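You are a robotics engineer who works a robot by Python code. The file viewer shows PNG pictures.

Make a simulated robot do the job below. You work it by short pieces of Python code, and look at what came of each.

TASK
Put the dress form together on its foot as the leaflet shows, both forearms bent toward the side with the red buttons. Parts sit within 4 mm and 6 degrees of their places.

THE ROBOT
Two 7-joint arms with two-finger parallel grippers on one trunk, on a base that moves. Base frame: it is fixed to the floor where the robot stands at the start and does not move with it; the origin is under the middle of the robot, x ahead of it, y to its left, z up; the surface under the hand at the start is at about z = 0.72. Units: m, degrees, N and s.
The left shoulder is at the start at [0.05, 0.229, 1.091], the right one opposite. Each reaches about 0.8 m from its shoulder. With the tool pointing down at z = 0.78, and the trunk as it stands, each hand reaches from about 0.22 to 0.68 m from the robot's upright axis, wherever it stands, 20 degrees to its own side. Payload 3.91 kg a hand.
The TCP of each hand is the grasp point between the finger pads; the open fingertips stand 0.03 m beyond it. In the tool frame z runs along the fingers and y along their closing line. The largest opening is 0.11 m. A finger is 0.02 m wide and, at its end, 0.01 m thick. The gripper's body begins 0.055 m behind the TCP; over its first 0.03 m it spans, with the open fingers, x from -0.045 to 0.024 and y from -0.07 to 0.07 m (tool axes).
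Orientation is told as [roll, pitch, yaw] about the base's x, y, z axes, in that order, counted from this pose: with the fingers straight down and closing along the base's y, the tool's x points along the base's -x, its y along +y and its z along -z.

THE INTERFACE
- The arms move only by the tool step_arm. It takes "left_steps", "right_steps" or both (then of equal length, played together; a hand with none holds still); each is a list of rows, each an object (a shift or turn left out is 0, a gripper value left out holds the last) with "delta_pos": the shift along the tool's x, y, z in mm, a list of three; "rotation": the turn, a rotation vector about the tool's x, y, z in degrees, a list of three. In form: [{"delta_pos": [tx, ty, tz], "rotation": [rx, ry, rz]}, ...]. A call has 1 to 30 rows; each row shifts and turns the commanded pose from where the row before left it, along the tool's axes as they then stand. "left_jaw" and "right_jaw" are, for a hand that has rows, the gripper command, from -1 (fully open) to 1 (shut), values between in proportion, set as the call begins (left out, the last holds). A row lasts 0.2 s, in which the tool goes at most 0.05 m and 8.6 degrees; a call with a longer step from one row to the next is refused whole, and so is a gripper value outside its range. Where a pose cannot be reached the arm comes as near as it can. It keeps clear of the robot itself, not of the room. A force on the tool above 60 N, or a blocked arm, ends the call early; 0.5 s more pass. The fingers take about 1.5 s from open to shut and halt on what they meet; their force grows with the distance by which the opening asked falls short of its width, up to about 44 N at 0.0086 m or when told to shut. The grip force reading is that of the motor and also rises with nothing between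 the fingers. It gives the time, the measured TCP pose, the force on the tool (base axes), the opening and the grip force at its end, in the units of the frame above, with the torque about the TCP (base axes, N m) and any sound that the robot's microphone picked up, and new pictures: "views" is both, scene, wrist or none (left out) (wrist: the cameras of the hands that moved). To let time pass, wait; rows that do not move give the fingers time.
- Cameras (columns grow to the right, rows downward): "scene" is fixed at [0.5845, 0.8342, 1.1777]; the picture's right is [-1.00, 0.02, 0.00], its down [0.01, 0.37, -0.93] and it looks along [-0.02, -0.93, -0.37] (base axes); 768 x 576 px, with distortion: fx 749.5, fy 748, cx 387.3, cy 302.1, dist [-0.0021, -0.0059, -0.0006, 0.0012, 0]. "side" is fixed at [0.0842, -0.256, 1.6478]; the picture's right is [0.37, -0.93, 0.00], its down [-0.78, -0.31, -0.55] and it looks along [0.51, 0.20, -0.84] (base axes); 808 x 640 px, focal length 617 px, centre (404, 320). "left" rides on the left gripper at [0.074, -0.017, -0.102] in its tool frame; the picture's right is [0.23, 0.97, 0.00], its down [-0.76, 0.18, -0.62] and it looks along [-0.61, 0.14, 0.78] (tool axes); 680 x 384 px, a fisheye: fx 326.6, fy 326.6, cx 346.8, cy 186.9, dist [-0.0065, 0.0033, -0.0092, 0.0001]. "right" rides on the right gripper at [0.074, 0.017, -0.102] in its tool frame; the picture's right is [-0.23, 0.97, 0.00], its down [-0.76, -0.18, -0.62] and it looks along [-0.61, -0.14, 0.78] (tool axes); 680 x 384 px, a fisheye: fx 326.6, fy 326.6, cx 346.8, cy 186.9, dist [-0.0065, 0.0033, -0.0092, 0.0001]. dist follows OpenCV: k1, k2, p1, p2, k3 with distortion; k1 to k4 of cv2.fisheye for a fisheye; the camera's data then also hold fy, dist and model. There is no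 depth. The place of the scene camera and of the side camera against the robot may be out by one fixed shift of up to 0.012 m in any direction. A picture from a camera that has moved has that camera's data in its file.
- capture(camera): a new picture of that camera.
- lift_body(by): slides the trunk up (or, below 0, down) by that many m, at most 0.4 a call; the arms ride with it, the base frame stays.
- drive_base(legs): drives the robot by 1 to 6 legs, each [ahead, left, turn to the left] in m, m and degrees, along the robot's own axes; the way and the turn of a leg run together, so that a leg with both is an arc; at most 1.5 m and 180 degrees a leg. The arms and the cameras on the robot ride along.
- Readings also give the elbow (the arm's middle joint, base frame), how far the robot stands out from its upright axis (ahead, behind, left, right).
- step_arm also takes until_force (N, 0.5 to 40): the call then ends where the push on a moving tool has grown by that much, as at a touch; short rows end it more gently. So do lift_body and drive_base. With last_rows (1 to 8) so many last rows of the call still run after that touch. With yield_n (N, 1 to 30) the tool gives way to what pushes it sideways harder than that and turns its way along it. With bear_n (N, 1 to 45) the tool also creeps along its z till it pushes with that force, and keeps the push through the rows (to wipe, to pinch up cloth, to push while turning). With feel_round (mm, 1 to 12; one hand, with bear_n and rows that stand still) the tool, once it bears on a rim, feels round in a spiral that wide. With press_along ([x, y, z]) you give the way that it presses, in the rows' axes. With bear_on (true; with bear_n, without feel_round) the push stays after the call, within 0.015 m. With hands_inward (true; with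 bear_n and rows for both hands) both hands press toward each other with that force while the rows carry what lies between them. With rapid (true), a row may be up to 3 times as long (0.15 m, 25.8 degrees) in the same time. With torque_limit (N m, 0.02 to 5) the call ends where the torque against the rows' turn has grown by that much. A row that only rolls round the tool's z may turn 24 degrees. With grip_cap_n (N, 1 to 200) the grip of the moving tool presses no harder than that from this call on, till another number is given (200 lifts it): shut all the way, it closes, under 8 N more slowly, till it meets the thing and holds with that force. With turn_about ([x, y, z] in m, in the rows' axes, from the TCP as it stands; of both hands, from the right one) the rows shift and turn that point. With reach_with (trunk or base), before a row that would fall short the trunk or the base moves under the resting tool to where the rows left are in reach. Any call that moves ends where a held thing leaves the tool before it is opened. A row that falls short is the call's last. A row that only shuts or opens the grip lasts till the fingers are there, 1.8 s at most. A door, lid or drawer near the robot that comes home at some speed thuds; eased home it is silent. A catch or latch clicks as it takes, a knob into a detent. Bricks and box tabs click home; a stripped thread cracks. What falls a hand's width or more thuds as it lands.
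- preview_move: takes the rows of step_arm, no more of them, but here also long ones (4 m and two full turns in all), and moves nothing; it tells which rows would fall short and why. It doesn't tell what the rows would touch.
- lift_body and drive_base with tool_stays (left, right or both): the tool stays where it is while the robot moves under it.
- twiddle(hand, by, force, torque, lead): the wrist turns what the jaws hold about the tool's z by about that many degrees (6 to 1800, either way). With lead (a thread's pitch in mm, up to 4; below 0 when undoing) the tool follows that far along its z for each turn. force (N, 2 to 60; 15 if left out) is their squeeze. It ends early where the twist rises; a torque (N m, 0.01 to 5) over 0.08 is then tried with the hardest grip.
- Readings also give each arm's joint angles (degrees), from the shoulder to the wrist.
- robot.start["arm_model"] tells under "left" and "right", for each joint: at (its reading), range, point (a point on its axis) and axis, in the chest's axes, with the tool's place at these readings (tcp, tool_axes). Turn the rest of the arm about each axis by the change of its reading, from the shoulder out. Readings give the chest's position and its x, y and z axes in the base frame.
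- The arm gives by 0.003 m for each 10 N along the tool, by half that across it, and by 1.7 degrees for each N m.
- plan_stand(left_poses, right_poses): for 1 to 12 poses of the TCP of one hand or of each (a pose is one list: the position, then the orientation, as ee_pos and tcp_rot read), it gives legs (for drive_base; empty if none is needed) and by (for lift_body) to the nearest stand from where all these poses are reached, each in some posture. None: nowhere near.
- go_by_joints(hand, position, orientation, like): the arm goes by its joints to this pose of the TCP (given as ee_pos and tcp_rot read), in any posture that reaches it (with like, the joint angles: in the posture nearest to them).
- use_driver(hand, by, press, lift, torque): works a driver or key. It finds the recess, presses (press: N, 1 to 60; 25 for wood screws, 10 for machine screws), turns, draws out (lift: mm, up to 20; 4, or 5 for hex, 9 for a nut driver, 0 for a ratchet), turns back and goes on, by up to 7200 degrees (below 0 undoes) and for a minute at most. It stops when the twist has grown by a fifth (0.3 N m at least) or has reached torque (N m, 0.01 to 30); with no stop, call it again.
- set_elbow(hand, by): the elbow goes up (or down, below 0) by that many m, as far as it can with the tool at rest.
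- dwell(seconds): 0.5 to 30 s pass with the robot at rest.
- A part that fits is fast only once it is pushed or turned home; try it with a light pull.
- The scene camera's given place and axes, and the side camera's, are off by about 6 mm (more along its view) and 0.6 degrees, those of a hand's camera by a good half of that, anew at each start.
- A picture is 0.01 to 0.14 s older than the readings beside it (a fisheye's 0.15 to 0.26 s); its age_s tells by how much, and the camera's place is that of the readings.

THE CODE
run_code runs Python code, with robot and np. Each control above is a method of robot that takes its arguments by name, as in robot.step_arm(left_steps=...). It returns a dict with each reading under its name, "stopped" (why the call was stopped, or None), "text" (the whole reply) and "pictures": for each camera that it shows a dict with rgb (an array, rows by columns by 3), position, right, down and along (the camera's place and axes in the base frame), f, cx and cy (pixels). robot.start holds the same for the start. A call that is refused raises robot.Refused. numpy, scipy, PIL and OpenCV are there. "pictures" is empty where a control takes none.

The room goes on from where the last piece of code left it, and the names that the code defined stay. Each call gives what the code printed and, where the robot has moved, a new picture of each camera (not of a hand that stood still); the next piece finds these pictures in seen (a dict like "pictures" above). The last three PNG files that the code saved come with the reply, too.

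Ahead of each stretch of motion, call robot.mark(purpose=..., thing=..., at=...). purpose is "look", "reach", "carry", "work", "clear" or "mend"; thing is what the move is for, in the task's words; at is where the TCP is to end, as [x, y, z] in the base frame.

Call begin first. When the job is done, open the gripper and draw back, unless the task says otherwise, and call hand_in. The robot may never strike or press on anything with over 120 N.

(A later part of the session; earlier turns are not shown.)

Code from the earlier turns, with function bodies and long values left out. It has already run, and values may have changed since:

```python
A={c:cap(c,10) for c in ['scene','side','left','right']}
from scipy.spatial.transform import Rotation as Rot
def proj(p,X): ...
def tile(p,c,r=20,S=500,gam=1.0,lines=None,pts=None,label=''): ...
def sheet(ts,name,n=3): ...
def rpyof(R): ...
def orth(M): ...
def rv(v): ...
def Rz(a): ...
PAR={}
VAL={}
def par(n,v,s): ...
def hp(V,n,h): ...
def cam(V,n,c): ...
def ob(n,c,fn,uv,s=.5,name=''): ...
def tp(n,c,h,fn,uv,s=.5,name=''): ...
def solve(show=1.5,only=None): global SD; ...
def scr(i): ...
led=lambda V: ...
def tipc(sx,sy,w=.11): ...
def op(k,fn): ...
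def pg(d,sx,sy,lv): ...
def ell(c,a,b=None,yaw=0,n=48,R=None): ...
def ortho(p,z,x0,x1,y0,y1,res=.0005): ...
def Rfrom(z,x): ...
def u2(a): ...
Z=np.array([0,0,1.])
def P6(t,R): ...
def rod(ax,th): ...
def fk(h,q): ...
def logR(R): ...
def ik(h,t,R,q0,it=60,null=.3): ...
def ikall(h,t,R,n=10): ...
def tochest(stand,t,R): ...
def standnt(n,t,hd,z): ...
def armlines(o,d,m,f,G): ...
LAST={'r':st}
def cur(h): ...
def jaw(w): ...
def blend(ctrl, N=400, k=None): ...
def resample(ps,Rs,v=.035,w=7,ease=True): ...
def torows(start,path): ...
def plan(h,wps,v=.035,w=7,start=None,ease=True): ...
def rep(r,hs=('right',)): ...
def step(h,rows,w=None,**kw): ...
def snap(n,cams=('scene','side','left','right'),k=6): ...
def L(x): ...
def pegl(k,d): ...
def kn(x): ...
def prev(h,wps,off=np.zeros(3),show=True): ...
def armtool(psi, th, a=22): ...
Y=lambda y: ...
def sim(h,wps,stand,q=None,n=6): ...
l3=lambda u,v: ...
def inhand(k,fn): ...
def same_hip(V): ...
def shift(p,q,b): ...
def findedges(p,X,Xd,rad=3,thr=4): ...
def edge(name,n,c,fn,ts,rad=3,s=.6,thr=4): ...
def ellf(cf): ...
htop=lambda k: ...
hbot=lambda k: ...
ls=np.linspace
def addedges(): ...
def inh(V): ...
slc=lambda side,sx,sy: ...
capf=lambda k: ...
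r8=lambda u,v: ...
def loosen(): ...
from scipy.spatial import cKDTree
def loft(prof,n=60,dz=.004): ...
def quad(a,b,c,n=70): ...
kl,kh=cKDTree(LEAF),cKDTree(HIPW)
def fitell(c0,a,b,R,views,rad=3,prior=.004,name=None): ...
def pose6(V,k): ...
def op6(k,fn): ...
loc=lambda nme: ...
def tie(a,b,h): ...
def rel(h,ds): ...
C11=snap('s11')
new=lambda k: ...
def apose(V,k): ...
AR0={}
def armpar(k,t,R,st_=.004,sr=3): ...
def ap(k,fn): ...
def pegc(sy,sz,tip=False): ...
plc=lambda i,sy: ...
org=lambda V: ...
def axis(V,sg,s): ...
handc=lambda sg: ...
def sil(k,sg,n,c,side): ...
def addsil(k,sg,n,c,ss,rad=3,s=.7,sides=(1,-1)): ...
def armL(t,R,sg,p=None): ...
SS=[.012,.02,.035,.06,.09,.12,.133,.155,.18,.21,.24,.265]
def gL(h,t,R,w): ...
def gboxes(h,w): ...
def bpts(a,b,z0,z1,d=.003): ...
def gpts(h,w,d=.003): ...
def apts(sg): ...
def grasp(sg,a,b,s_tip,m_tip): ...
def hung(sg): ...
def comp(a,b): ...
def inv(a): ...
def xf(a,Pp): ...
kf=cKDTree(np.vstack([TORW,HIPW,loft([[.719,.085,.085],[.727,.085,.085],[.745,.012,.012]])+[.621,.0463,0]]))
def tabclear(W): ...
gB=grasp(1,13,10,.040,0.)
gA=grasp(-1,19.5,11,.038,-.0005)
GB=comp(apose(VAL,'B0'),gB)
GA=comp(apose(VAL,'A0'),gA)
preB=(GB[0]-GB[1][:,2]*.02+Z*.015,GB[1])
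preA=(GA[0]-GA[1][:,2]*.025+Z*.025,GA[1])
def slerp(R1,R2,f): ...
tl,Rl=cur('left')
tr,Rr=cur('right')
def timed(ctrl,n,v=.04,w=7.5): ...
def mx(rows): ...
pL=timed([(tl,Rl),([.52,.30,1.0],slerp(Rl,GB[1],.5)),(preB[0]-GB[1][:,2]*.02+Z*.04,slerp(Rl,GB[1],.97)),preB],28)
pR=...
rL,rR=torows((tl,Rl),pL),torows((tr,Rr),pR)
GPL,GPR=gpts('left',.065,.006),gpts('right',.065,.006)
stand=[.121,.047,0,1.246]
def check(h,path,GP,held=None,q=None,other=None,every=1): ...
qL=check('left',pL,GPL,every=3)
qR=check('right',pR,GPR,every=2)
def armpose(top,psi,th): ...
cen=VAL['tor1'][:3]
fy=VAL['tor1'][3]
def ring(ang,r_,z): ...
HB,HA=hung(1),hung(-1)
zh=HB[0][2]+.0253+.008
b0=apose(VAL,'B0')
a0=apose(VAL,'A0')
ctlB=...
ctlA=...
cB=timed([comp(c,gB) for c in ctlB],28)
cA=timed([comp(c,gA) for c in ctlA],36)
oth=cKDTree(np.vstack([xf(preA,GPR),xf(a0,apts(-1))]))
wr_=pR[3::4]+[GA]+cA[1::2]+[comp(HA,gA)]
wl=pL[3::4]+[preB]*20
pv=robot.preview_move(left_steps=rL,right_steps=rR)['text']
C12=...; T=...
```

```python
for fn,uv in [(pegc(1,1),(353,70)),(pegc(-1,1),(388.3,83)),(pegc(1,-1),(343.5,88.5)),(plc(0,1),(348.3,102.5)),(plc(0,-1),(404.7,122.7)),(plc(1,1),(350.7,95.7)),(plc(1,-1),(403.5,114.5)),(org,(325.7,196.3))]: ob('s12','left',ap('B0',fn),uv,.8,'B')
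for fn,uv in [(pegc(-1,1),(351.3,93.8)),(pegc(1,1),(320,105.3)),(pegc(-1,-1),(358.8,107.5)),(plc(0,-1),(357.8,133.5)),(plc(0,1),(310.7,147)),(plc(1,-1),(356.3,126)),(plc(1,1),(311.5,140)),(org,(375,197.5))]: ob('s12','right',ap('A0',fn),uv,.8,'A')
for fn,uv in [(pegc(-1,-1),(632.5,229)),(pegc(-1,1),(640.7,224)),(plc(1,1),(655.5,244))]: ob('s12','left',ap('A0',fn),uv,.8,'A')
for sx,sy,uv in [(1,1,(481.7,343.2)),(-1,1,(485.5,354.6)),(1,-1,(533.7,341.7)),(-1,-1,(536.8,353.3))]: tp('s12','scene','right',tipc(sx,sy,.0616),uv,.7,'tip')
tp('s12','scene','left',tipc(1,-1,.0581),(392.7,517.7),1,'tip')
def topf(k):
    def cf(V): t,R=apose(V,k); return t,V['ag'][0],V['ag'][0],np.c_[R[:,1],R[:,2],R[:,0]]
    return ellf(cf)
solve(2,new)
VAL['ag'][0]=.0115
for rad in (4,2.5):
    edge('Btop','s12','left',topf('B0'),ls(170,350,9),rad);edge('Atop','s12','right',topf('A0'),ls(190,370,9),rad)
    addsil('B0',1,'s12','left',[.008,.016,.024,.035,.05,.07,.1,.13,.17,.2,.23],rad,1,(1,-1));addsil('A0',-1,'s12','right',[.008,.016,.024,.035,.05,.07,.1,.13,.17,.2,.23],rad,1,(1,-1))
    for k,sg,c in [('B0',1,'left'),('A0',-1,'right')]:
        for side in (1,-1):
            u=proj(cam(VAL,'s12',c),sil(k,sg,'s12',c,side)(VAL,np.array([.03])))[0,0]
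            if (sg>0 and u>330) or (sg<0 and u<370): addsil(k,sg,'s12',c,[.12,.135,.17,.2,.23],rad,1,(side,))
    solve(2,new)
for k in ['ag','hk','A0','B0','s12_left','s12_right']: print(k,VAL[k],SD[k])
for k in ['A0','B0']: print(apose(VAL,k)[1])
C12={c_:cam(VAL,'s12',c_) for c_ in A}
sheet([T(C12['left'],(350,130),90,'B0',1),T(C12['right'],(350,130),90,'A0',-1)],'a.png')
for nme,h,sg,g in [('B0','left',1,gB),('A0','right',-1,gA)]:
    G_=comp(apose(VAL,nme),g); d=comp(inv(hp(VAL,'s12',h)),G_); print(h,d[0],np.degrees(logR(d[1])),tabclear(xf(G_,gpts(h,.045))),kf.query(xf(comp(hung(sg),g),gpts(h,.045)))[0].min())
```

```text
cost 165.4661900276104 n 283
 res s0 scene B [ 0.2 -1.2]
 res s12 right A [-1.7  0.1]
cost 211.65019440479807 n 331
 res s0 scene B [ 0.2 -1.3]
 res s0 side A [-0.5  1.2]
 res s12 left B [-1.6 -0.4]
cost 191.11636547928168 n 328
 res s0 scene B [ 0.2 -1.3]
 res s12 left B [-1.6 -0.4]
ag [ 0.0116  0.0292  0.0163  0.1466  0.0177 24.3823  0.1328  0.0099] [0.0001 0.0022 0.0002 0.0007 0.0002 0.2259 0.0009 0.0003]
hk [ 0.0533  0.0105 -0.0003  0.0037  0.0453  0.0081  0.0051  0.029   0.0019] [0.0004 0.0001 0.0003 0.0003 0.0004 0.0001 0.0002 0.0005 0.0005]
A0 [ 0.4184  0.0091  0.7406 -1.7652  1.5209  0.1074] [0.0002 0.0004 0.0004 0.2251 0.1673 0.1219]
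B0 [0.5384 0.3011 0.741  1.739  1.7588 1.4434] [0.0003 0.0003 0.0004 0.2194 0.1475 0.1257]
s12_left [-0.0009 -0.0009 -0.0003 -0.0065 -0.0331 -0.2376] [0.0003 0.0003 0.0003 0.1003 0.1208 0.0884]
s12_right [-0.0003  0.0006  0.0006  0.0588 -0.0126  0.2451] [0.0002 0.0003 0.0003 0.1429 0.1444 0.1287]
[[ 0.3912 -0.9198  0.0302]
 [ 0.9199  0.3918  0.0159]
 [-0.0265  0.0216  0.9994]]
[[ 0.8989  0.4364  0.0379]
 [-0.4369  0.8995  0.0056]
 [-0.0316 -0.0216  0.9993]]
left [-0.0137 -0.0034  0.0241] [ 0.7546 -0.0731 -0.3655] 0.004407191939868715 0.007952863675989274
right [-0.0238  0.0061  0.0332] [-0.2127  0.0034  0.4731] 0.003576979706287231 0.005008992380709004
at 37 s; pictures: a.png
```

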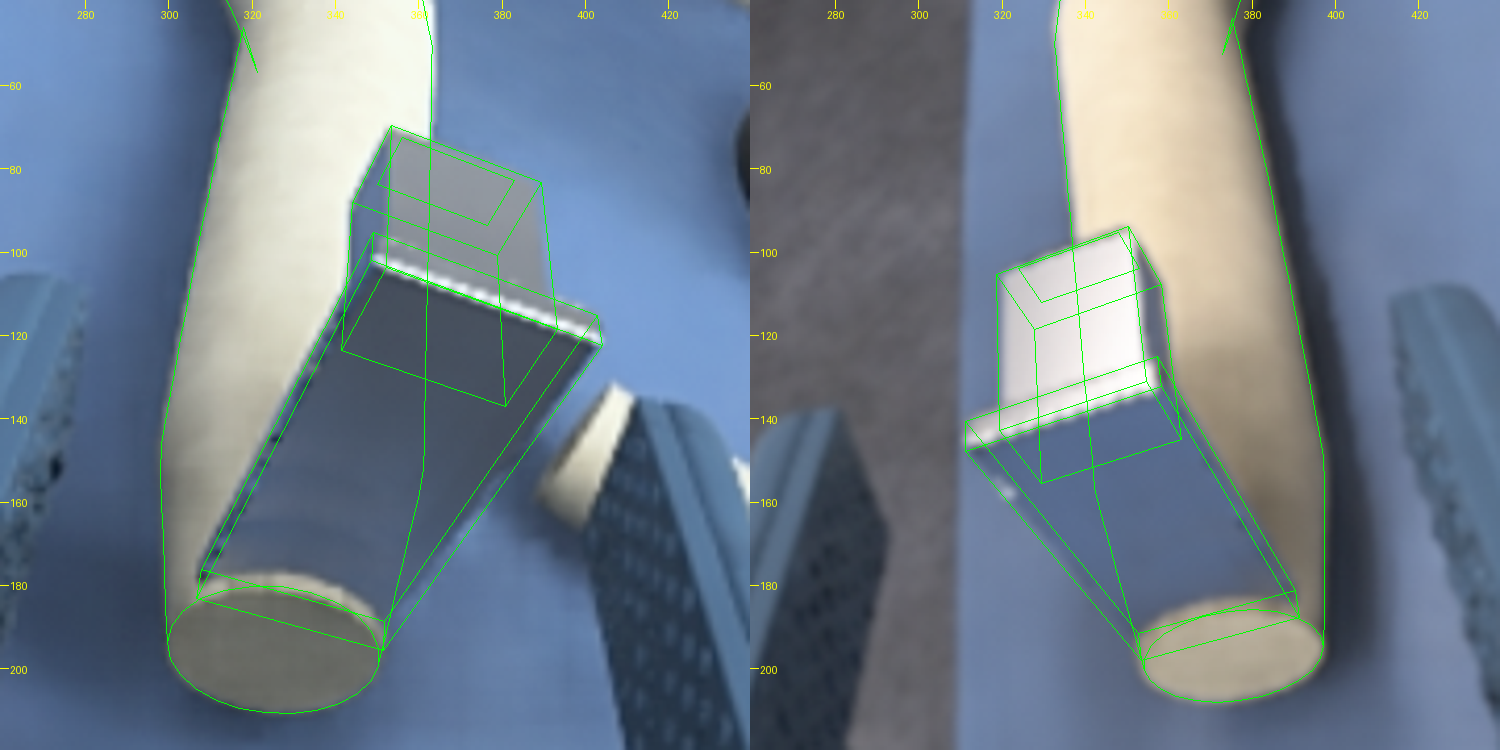

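```python
GB=comp(apose(VAL,'B0'),gB); s_=hp(VAL,'s12','left')
rows,path=plan('left',[GB],v=.01,start=s_,ease=False)
robot.mark(purpose='reach',thing='left arm of the dress form',at=L(GB[0]))
r=step('left',rows,w=.043)
if r['stopped'] is None and np.linalg.norm(r['left_contact_force'])<3:
    r=step('left',[{}],w=0)
C13=snap('s13'); loosen()
sheet([T(C13['left'],(350,150),110,'B0',1),T(C13['scene'],(400,505),60,'B0',1)],'a.png')
print(shift(C12['scene'],C13['scene'],(140,470,170,510)),shift(C12['scene'],C13['scene'],(395,460,420,485)))
```

```text
t 37.6 stopped None chest [0.1207, 0.0474, 1.2464]
left [0.549, 0.2985, 0.7455] [37.6, 71.2, -169.0] F [0.2, 0.7, 1.1] T [0.02, -0.02, -0.01] w 0.0431 0.1 q [-4.5, 36.5, -34.1, 74.0, 13.4, 23.5, -151.4]
["left joints allow a turn about the tool's z of: [70.0, -350.0]", 'stops so far: 1']
t 38.6 stopped None chest [0.1206, 0.0474, 1.2464]
left [0.5489, 0.2983, 0.7456] [37.4, 71.1, -169.1] F [0.1, 0.1, 0.2] T [0.0, -0.01, 0.0] w 0.0397 44.3 q [-4.5, 36.5, -34.1, 74.1, 13.4, 23.5, -151.4]
['left_mean force: [-0.22, -0.14, 0.08]', 'right_mean force: [0.07, -0.26, -0.17]', "left joints allow a turn about the tool's z of: [70.0, -350.0]", 'stops so far: 1']
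(array([-0.1302, -0.4492]), 0.9938992505106795) (array([-0.7065,  0.1218]), 0.9780063272579581)
at 39 s; pictures: scene, left, side, a.png
```

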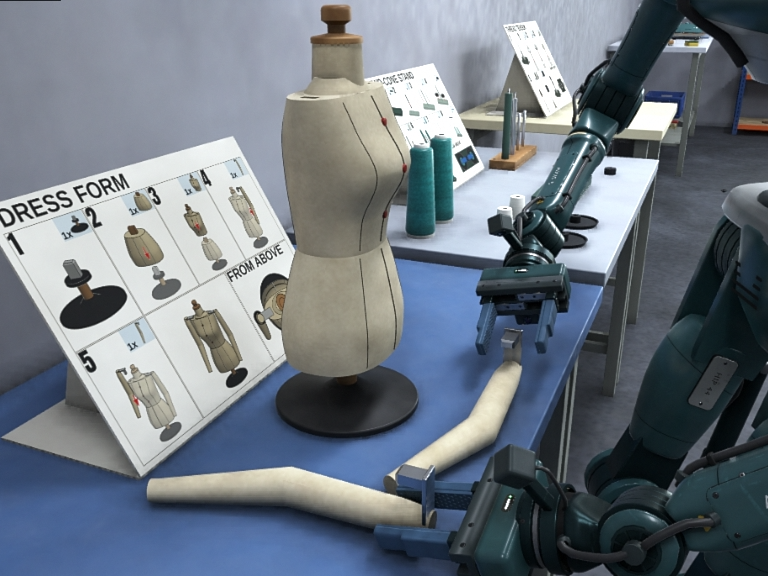

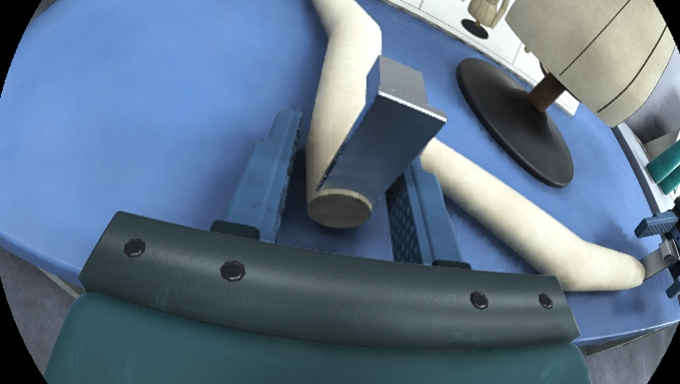

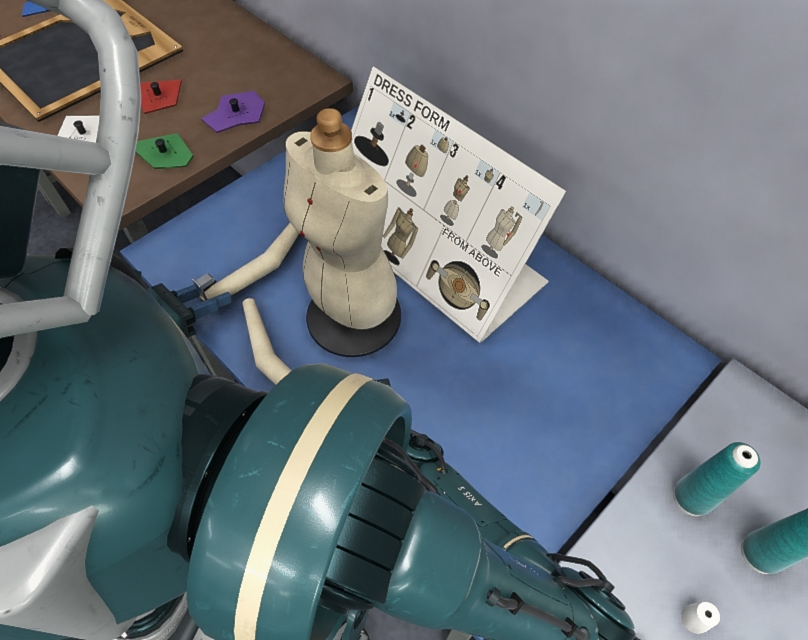

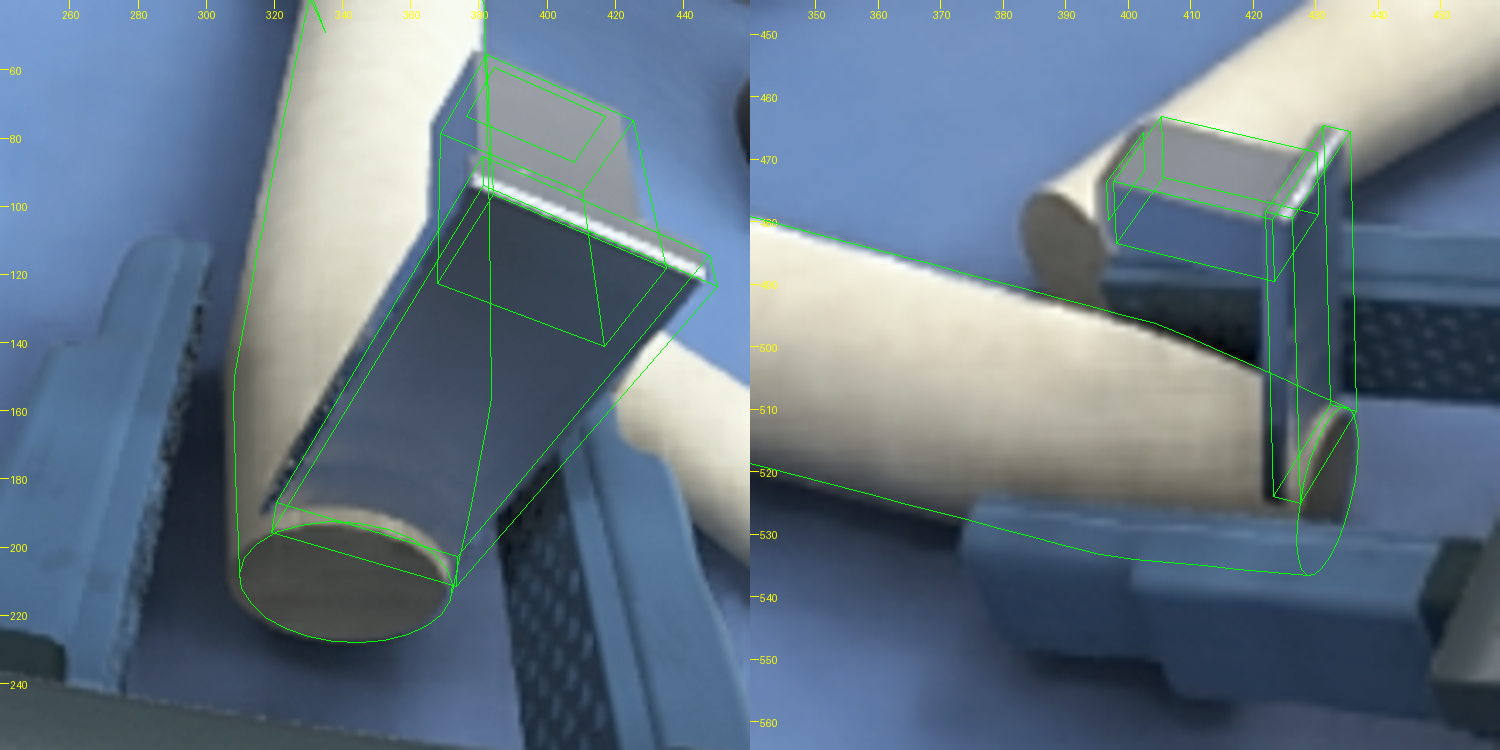

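```python
g13=comp(inv(apose(VAL,'B0')),hp(VAL,'s13','left'))
b0=apose(VAL,'B0'); b1=(b0[0]+[0,0,.045],b0[1]@rv([0,5,0]))
rows,path=plan('left',[comp(b1,g13)],v=.016,start=hp(VAL,'s13','left'),ease=False)
robot.mark(purpose='carry',thing='left arm of the dress form',at=L(comp(hung(1),gB)[0]))
r=step('left',rows)
C14=snap('s14'); loosen()
print(shift(C13['left'],C14['left'],(312,180,372,215)))
sheet([tile(C13['left'],(405,90),48,750,.8),tile(C14['left'],(405,90),48,750,.8),tile(C13['left'],(342,200),42,750,.7),tile(C14['left'],(342,200),42,750,.7)],'a.png',2)
```

```text
t 39.6 stopped None chest [0.1207, 0.0474, 1.2464]
left [0.5498, 0.2999, 0.7926] [29.4, 67.5, -176.6] F [-0.2, -0.5, -0.5] T [0.06, 0.03, 0.05] w 0.0397 43.9 q [-8.7, 42.6, -30.3, 89.8, 14.6, 9.1, -149.7]
["left joints allow a turn about the tool's z of: [90.0, -360.0]", 'stops so far: 1']
(array([0.0145, 0.2618]), 0.8449040702589431)
at 40 s; pictures: scene, left, side, a.png
```

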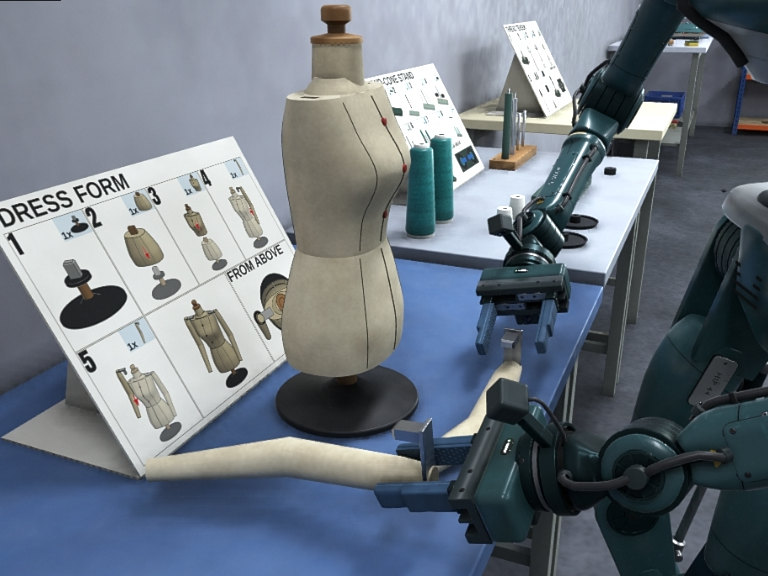

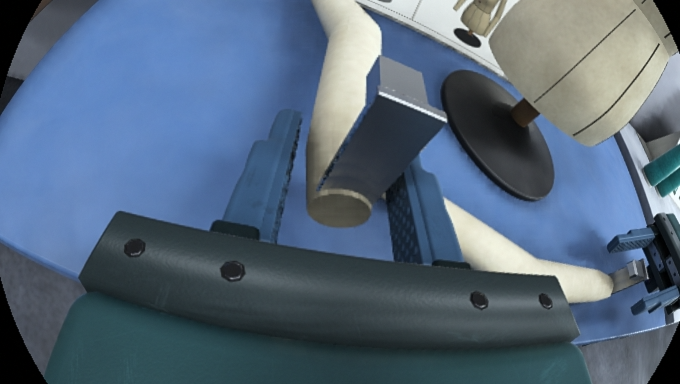

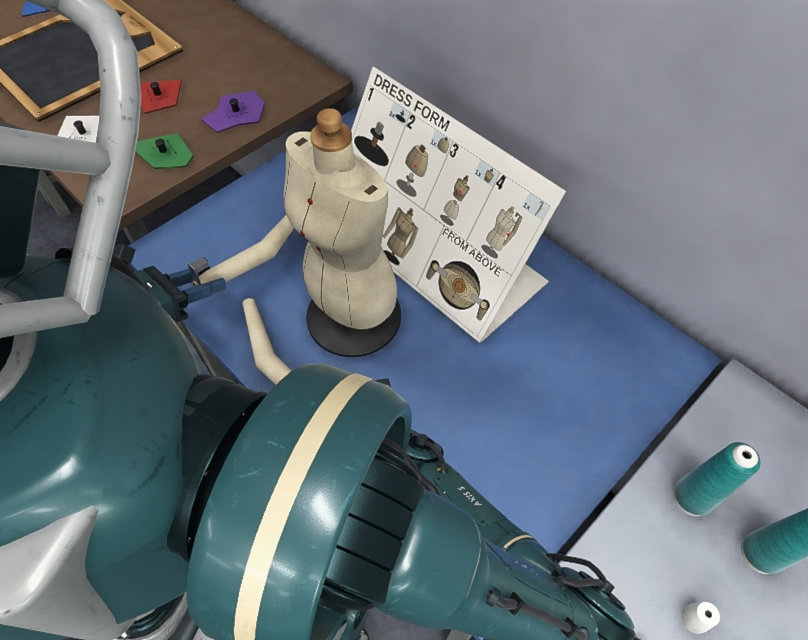

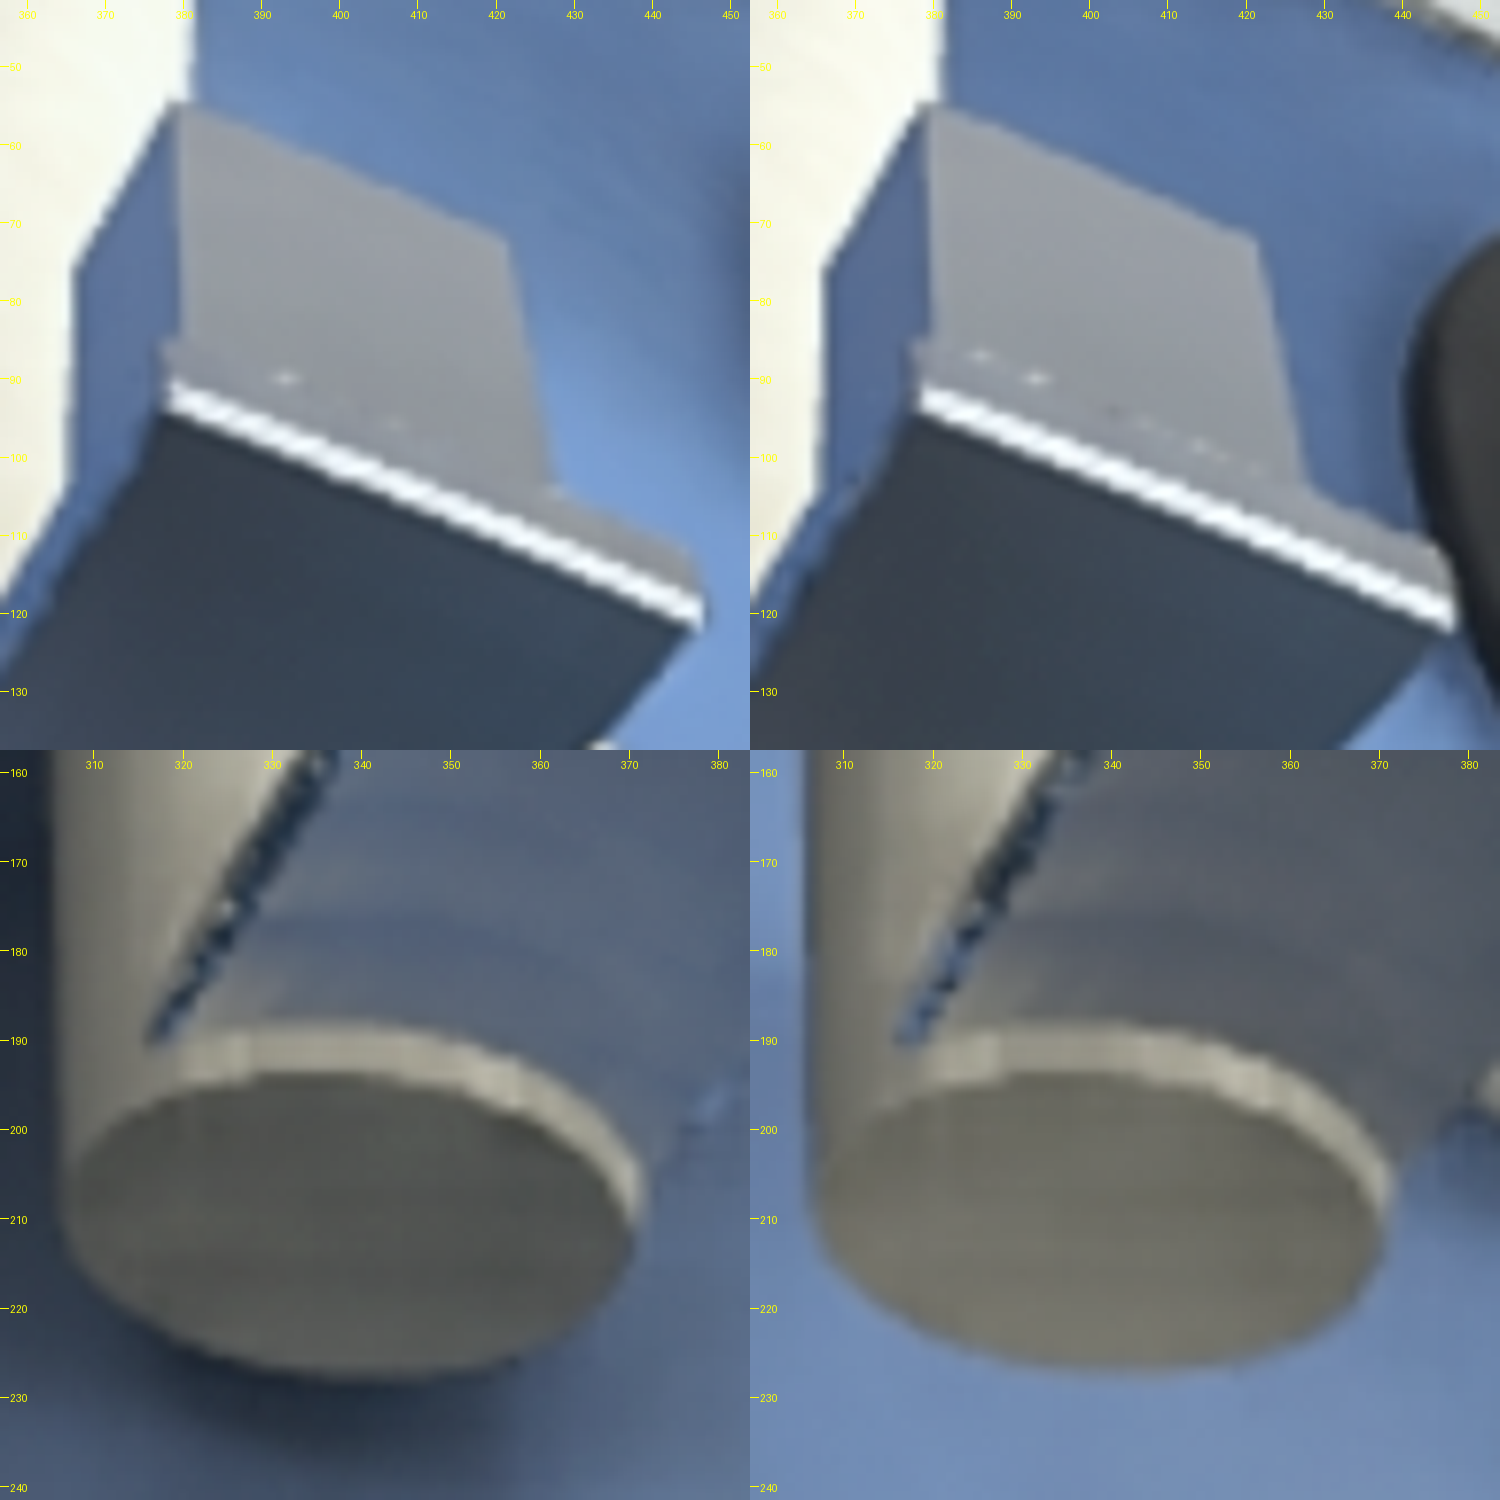

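```python
_apose0=apose
INH={}
def apose(V,k):
    if isinstance(k,tuple):
        kk,n,h=k; v=V[kk]; return comp(hp(V,n,h),(v[:3],AR0[kk]@rv(v[3:])))
    v=V[k]; return v[:3],AR0[k]@rv(v[3:])
armpar('BH',*inv(g13),.0012,.5)
kB=('BH','s14','left')
pickB=[(pegc(1,1),(378.3,54)),(pegc(-1,1),(421.3,72.3)),(pegc(1,-1),(365.8,76)),(plc(0,1),(377.5,94)),(plc(0,-1),(447,122.5)),(plc(1,1),(377.3,84.7)),(plc(1,-1),(445.5,111.5)),(org,(338.8,210.3))]
for fn,uv in pickB: ob('s14','left',ap(kB,fn),uv,.9,'BH')
solve(2,new)
edge('BHtop','s14','left',topf(kB),ls(170,350,9),3)
for side in (1,-1):
    u=proj(cam(VAL,'s14','left'),sil(kB,1,'s14','left',side)(VAL,np.array([.03])))[0,0]
    addsil(kB,1,'s14','left',[.008,.016,.024,.035,.05,.07,.1,.13,.17,.19] if u<340 else [.11,.125,.135,.165,.18],3,1,(side,))
addsil(kB,1,'s14','scene',SS[3:],3,1)
solve(2,new)
print(VAL['BH'],SD['BH'],VAL['hk'])
gBm=inv(apose(VAL,'BH')); HB=hung(1); s_=hp(VAL,'s14','left'); b1=apose(VAL,kB); zh=HB[0][2]+.0253+.009
ctlB=[b1,armpose([.52,.285,.93],-26,35),armpose([.48,.20,1.07],-24,75),armpose(ring(fy+10,.165,zh+.008),fy-180+20,90),armpose(ring(fy+62,.16,zh+.012),fy-180+75,90),(HB[0]+Z*.0343,HB[1])]
cB=timed([comp(c,gBm) for c in ctlB],26); rows=torows(s_,cB); print(mx(rows))
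oth=cKDTree(np.vstack([xf(cur('right'),GPR),xf(apose(VAL,'A0'),apts(-1))]))
check('left',cB,gpts('left',.04,.004),xf(inv(gBm),apts(1)),None,oth,2)
print(robot.preview_move(left_steps=rows+torows(cB[-1],[comp(HB,gBm)]))['text'])
```

```text
cost 200.16695552085358 n 344
 res s0 scene B [ 0.2 -1.2]
 res s12 left B [-1.6 -0.5]
cost 241.86312938205535 n 386
 res s0 scene B [ 0.2 -1.4]
[-0.0077  0.0002 -0.0093 -0.1264 -0.1861  0.1981] [0.0003 0.0001 0.0004 0.1959 0.1863 0.1636] [ 0.0535  0.0105 -0.0006  0.0035  0.0455  0.0081  0.005   0.0289  0.0019]
(np.float64(32.6), np.float64(6.7))
0 [0.548 0.297 0.804] q [  -9.   45.  -30.   94.   15.    4. -148.] e 0.000 fig 0.140 forearm 0.288 tab 0.059 | held fig 0.096 leaf 0.044 tab 0.029 other 0.046
2 [0.54  0.288 0.858] q [  -7.   55.  -31.  112.   20.  -20. -144.] e 0.000 fig 0.133 forearm 0.271 tab 0.109 | held fig 0.085 leaf 0.059 tab 0.033 other 0.071
4 [0.53  0.274 0.915] q [   5.   61.  -35.  125.   33.  -46. -142.] e 0.000 fig 0.139 forearm 0.242 tab 0.163 | held fig 0.074 leaf 0.090 tab 0.038 other 0.088
6 [0.517 0.254 0.967] q [  21.   58.  -37.  131.   47.  -74. -141.] e 0.000 fig 0.130 forearm 0.223 tab 0.214 | held fig 0.069 leaf 0.130 tab 0.047 other 0.089
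8 [0.503 0.227 1.013] q [  38.   47.  -41.  130.   58. -100. -134.] e 0.000 fig 0.111 forearm 0.202 tab 0.259 | held fig 0.070 leaf 0.181 tab 0.059 other 0.062
10 [0.488 0.188 1.056] q [  54.   37.  -50.  125.   73. -114. -118.] e 0.000 fig 0.100 forearm 0.166 tab 0.304 | held fig 0.077 leaf 0.238 tab 0.082 other 0.057
12 [0.475 0.134 1.09 ] q [  70.   28.  -61.  116.   89. -114.  -97.] e 0.000 fig 0.091 forearm 0.139 tab 0.338 | held fig 0.077 leaf 0.285 tab 0.108 other 0.075
14 [0.471 0.084 1.106] q [  76.   21.  -66.  109.   95. -110.  -81.] e 0.000 fig 0.070 forearm 0.128 tab 0.355 | held fig 0.068 leaf 0.304 tab 0.124 other 0.088
16 [0.476 0.044 1.114] q [  80.   16.  -69.  104.   97. -105.  -67.] e 0.000 fig 0.062 forearm 0.122 tab 0.363 | held fig 0.061 leaf 0.305 tab 0.131 other 0.082
18 [0.483 0.011 1.116] q [  82.   12.  -72.   99.   97. -100.  -54.] e 0.000 fig 0.060 forearm 0.118 tab 0.365 | held fig 0.055 leaf 0.296 tab 0.134 other 0.067
20 [ 0.498 -0.018  1.116] q [ 84.   8. -74.  94.  95. -96. -43.] e 0.000 fig 0.057 forearm 0.112 tab 0.365 | held fig 0.044 leaf 0.279 tab 0.134 other 0.066
22 [ 0.525 -0.041  1.113] q [ 86.   5. -75.  87.  93. -93. -33.] e 0.000 fig 0.035 forearm 0.101 tab 0.362 | held fig 0.024 leaf 0.250 tab 0.131 other 0.061
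24 [ 0.567 -0.051  1.108] q [ 87.   2. -77.  78.  91. -91. -29.] e 0.000 fig 0.016 forearm 0.086 tab 0.357 | held fig 0.011 leaf 0.211 tab 0.126 other 0.068
25 [ 0.581 -0.052  1.106] q [ 87.   2. -77.  75.  90. -90. -29.] e 0.000 fig 0.016 forearm 0.082 tab 0.355 | held fig 0.005 leaf 0.199 tab 0.124 other 0.076
every row is in reach
at 40 s; pictures: scene, side
```

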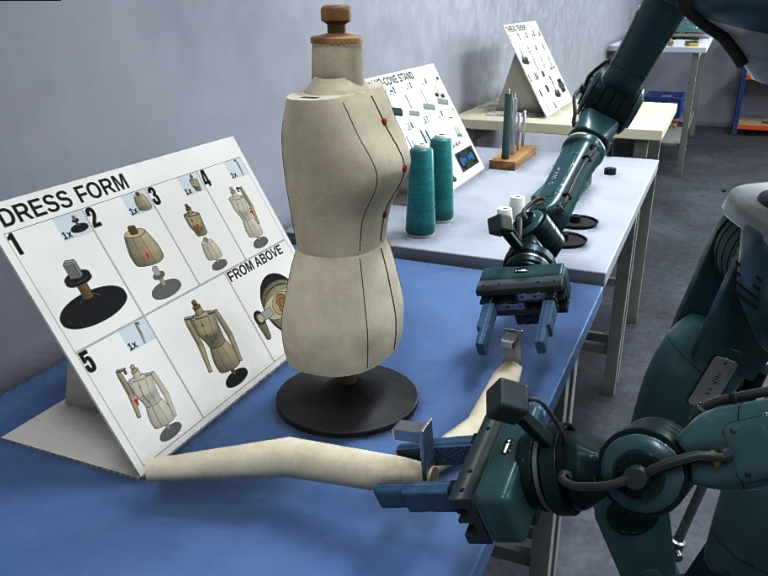

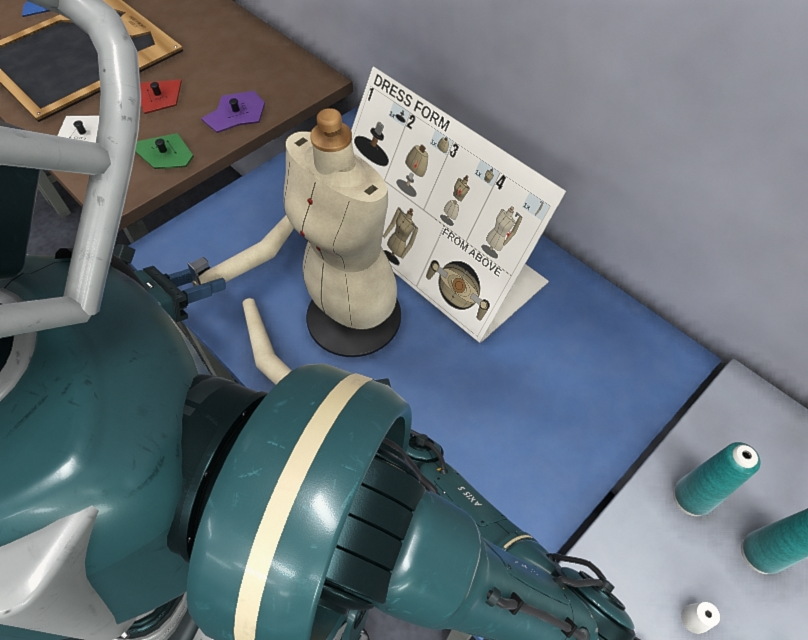

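```python
ctlB[2]=armpose([.475,.21,1.07],-24,70)
ctlB[-1]=(HB[0]+Z*.0353-HB[1][:,2]*.004,HB[1])
cB=timed([comp(c,gBm) for c in ctlB],26); rows=torows(s_,cB); print(mx(rows))
HP=xf(inv(gBm),apts(1)); print([round(kf.query(xf(p,HP))[0].min(),3) for p in cB])
pv=robot.preview_move(left_steps=rows)['text']; print(pv)
if pv.startswith('every'):
    r=step('left',rows)
    C15=snap('s15'); loosen(); kB=('BH','s15','left')
    def slotL(k='tor1'): return [[op6(k,slc(sd_,sx,sy))(VAL) for sx,sy in [(1,1),(1,-1),(-1,-1),(-1,1),(1,1)]] for sd_ in (1,-1)]
    def T2(p,c,r_,k,sg,g=.8,S=750,tk='tor1'): return tile(p,c,r_,S,g,armL(*apose(VAL,k),sg,p)+slotL(tk),pts=[op6(tk,loc(x))(VAL) for x in ['but1','but2']])
    d=comp(inv(HB),apose(VAL,kB)); print(d[0],np.degrees(logR(d[1])))
    sheet([T2(C15['left'],(380,110),110,kB,1),tile(C15['left'],(400,70),55,750,.8),T2(C15['scene'],(375,85),55,kB,1),T2(C15['side'],(380,185),45,kB,1)],'a.png',2)
```

```text
(np.float64(31.3), np.float64(6.6))
[np.float64(0.096), np.float64(0.091), np.float64(0.085), np.float64(0.079), np.float64(0.074), np.float64(0.072), np.float64(0.071), np.float64(0.07), np.float64(0.071), np.float64(0.073), np.float64(0.077), np.float64(0.081), np.float64(0.075), np.float64(0.071), np.float64(0.067), np.float64(0.063), np.float64(0.06), np.float64(0.058), np.float64(0.055), np.float64(0.05), np.float64(0.043), np.float64(0.035), np.float64(0.025), np.float64(0.014), np.float64(0.012), np.float64(0.009)]
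every row is in reach
t 45.2 stopped None chest [0.1208, 0.0474, 1.2463]
left [0.5809, -0.0567, 1.108] [-1.1, -13.5, -101.1] F [0.9, -0.6, -1.0] T [-0.01, 0.01, 0.01] w 0.0397 43.7 q [88.4, 0.8, -79.0, 73.5, 92.7, -88.8, -28.6]
["left joints allow a turn about the tool's z of: [140.0, -200.0]", 'stops so far: 1']
[-0.0364 -0.002  -0.0043] [-0.1997  0.1222  0.5886]
at 45 s; pictures: scene, left, side, a.png
```

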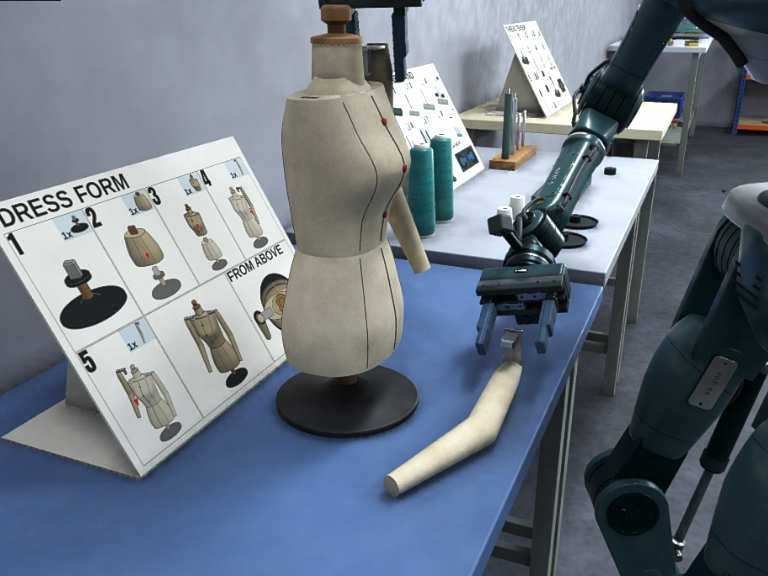

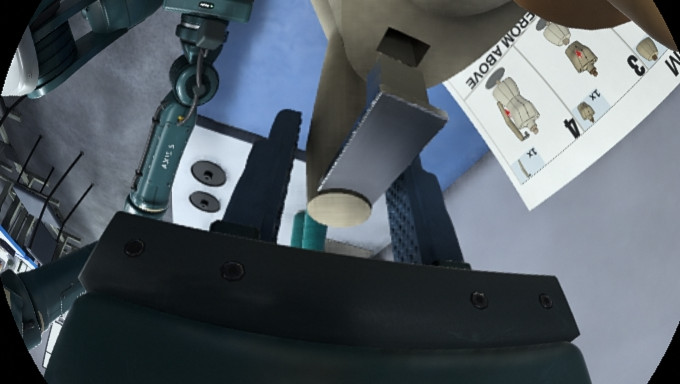

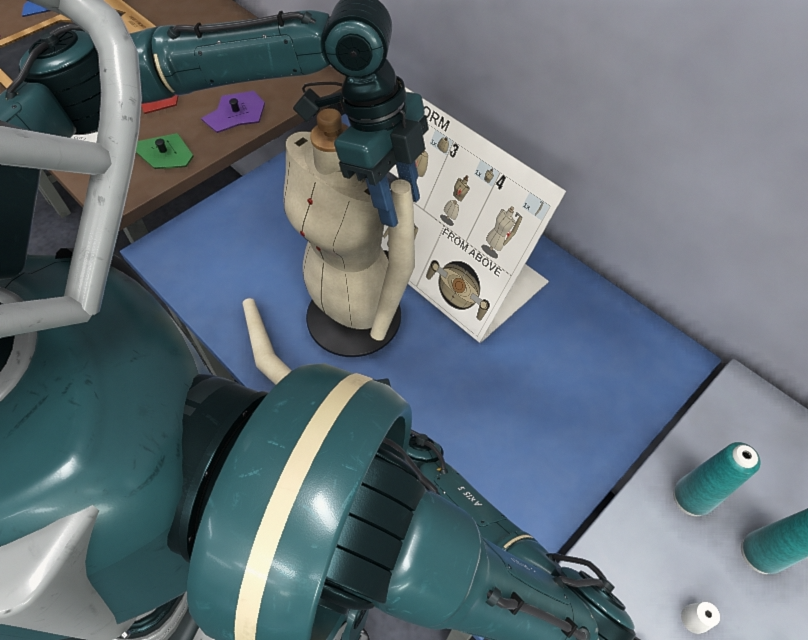

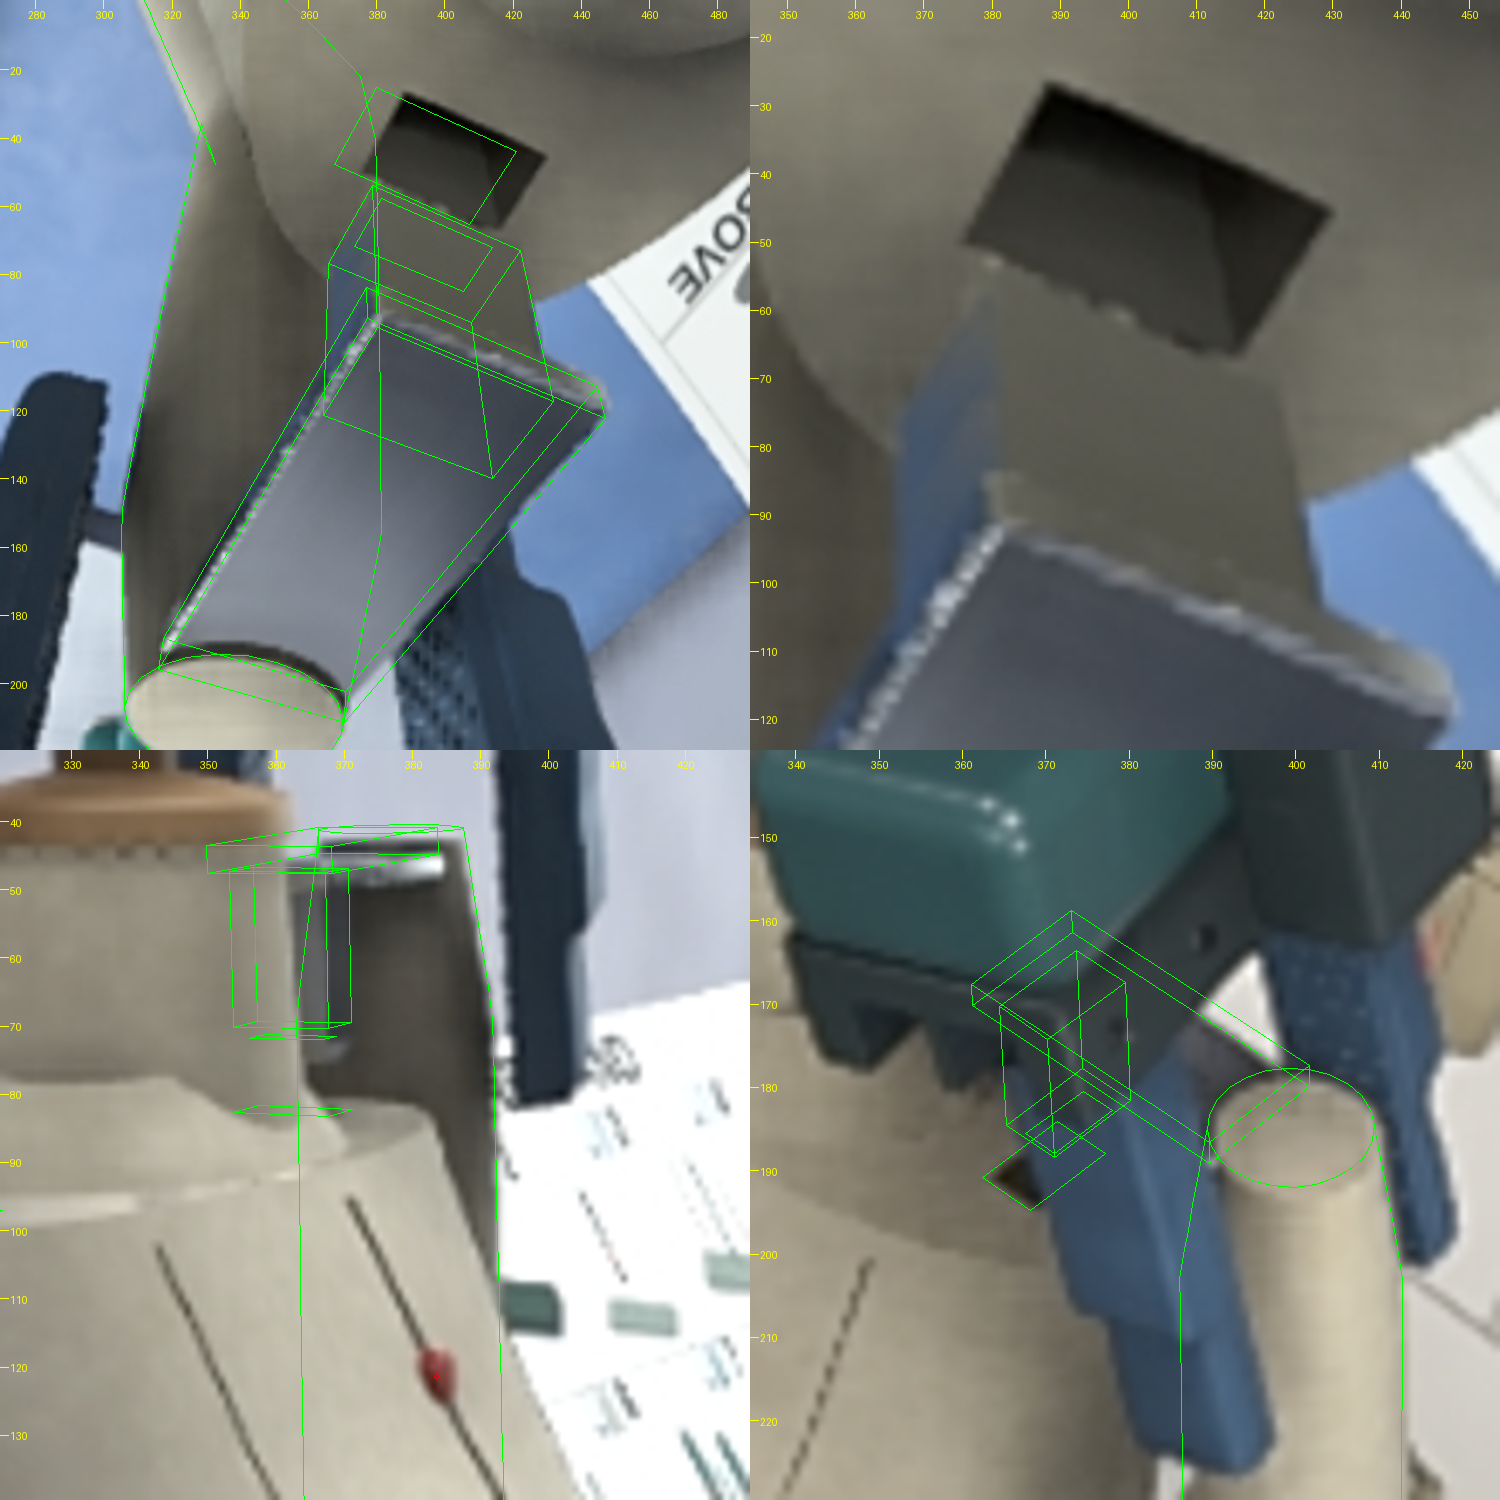

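```python
# torso as it stands free
par('tor2',VAL['tor1'],[.0005,.0005,.0002,.2,.1,.1])
for cc,nme,uv,s in [('scene','but1',(383.55,121.15),.4),('scene','but2',(404.15,167.85),.4),('scene','slotF',(309.25,97.25),.4),('side','but1',(309.6,200.9),.3),('side','slotF',(300.53,141.6),.3),('side','slotN',(370.4,189.45),.3)]: ob('s12',cc,op6('tor2',loc(nme)),uv,s,nme)
par('sl',[.0083,.0053],.0005)
slc=lambda side,sx,sy:(lambda V:[sx*V['sl'][0],side*(V['td'][0]+sy*V['sl'][1]),0])
for sx,sy,uv in [(1,-1,(387.8,26)),(-1,-1,(430.3,45.5)),(1,1,(375.3,50))]: ob('s15','left',op6('tor2',slc(1,sx,sy)),uv,.6,'slot')
PAR['s15_left']=(PAR['s15_left'][0],np.array([.0015]*3+[.25]*3))
ob('s15','scene',ap(kB,pegc(1,0,True)),(368.5,74.7),[1.5,.6],'pegtip'); tp('s15','scene','left',tipc(1,-1,.0397),(394,82.2),[1.5,.5],'tip')
solve(2,new)
for rad in (3,2):
    edge('B15top','s15','side',topf(kB),ls(60,300,9),rad); addsil(kB,1,'s15','side',SS[3:],rad); addsil(kB,1,'s15','scene',SS[8:],rad)
    solve(2,new)
print(VAL['s15_left'],SD['s15_left'],VAL['tor2'],VAL['sl'],VAL['BH'],VAL['hk'])
def hung(sg,k='tor2'):
    t,R=pose6(VAL,k); m=-sg*R[:,1]; d=-R[:,2]; Ra=np.c_[d,np.cross(m,d),m]; slot=t-m*VAL['td'][0]
    return slot-m*VAL['hk'][4]-d*VAL['hk'][3],Ra
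HB=hung(1); d=comp(inv(HB),apose(VAL,kB)); tipl=np.array(pegc(0,0,True)(VAL)); print('tip offset',xf(d,tipl)-tipl,np.degrees(logR(d[1])))
C15={c_:cam(VAL,'s15',c_) for c_ in A}
sheet([T2(C15['left'],(400,70),60,kB,1,tk='tor2'),T2(C15['scene'],(378,65),30,kB,1,.6,tk='tor2'),tile(C15['scene'],(378,65),30,750,.6),T2(C15['side'],(385,255),90,kB,1,tk='tor2')],'a.png',2)
```

```text
cost 256.66623445225844 n 408
 res s0 scene B [ 0.2 -1.4]
cost 293.81870652529824 n 440
 res s0 scene B [ 0.2 -1.4]
cost 294.1888488046733 n 441
 res s0 scene B [ 0.2 -1.4]
[-0.0015 -0.001  -0.0014 -0.2027 -0.1358  0.396 ] [0.0003 0.0003 0.0004 0.1731 0.1563 0.2181] [  0.6211   0.0463   1.0789 158.8816  -0.0011   0.0484] [0.0082 0.0053] [-0.0079  0.0002 -0.0091 -0.0872 -0.0262  0.0118] [ 0.0535  0.0105 -0.0005  0.0036  0.0455  0.0081  0.005   0.0294  0.0023]
tip offset [-0.0344  0.0006 -0.006 ] [-0.2378  0.4172  0.1781]
at 45 s; pictures: a.png
```

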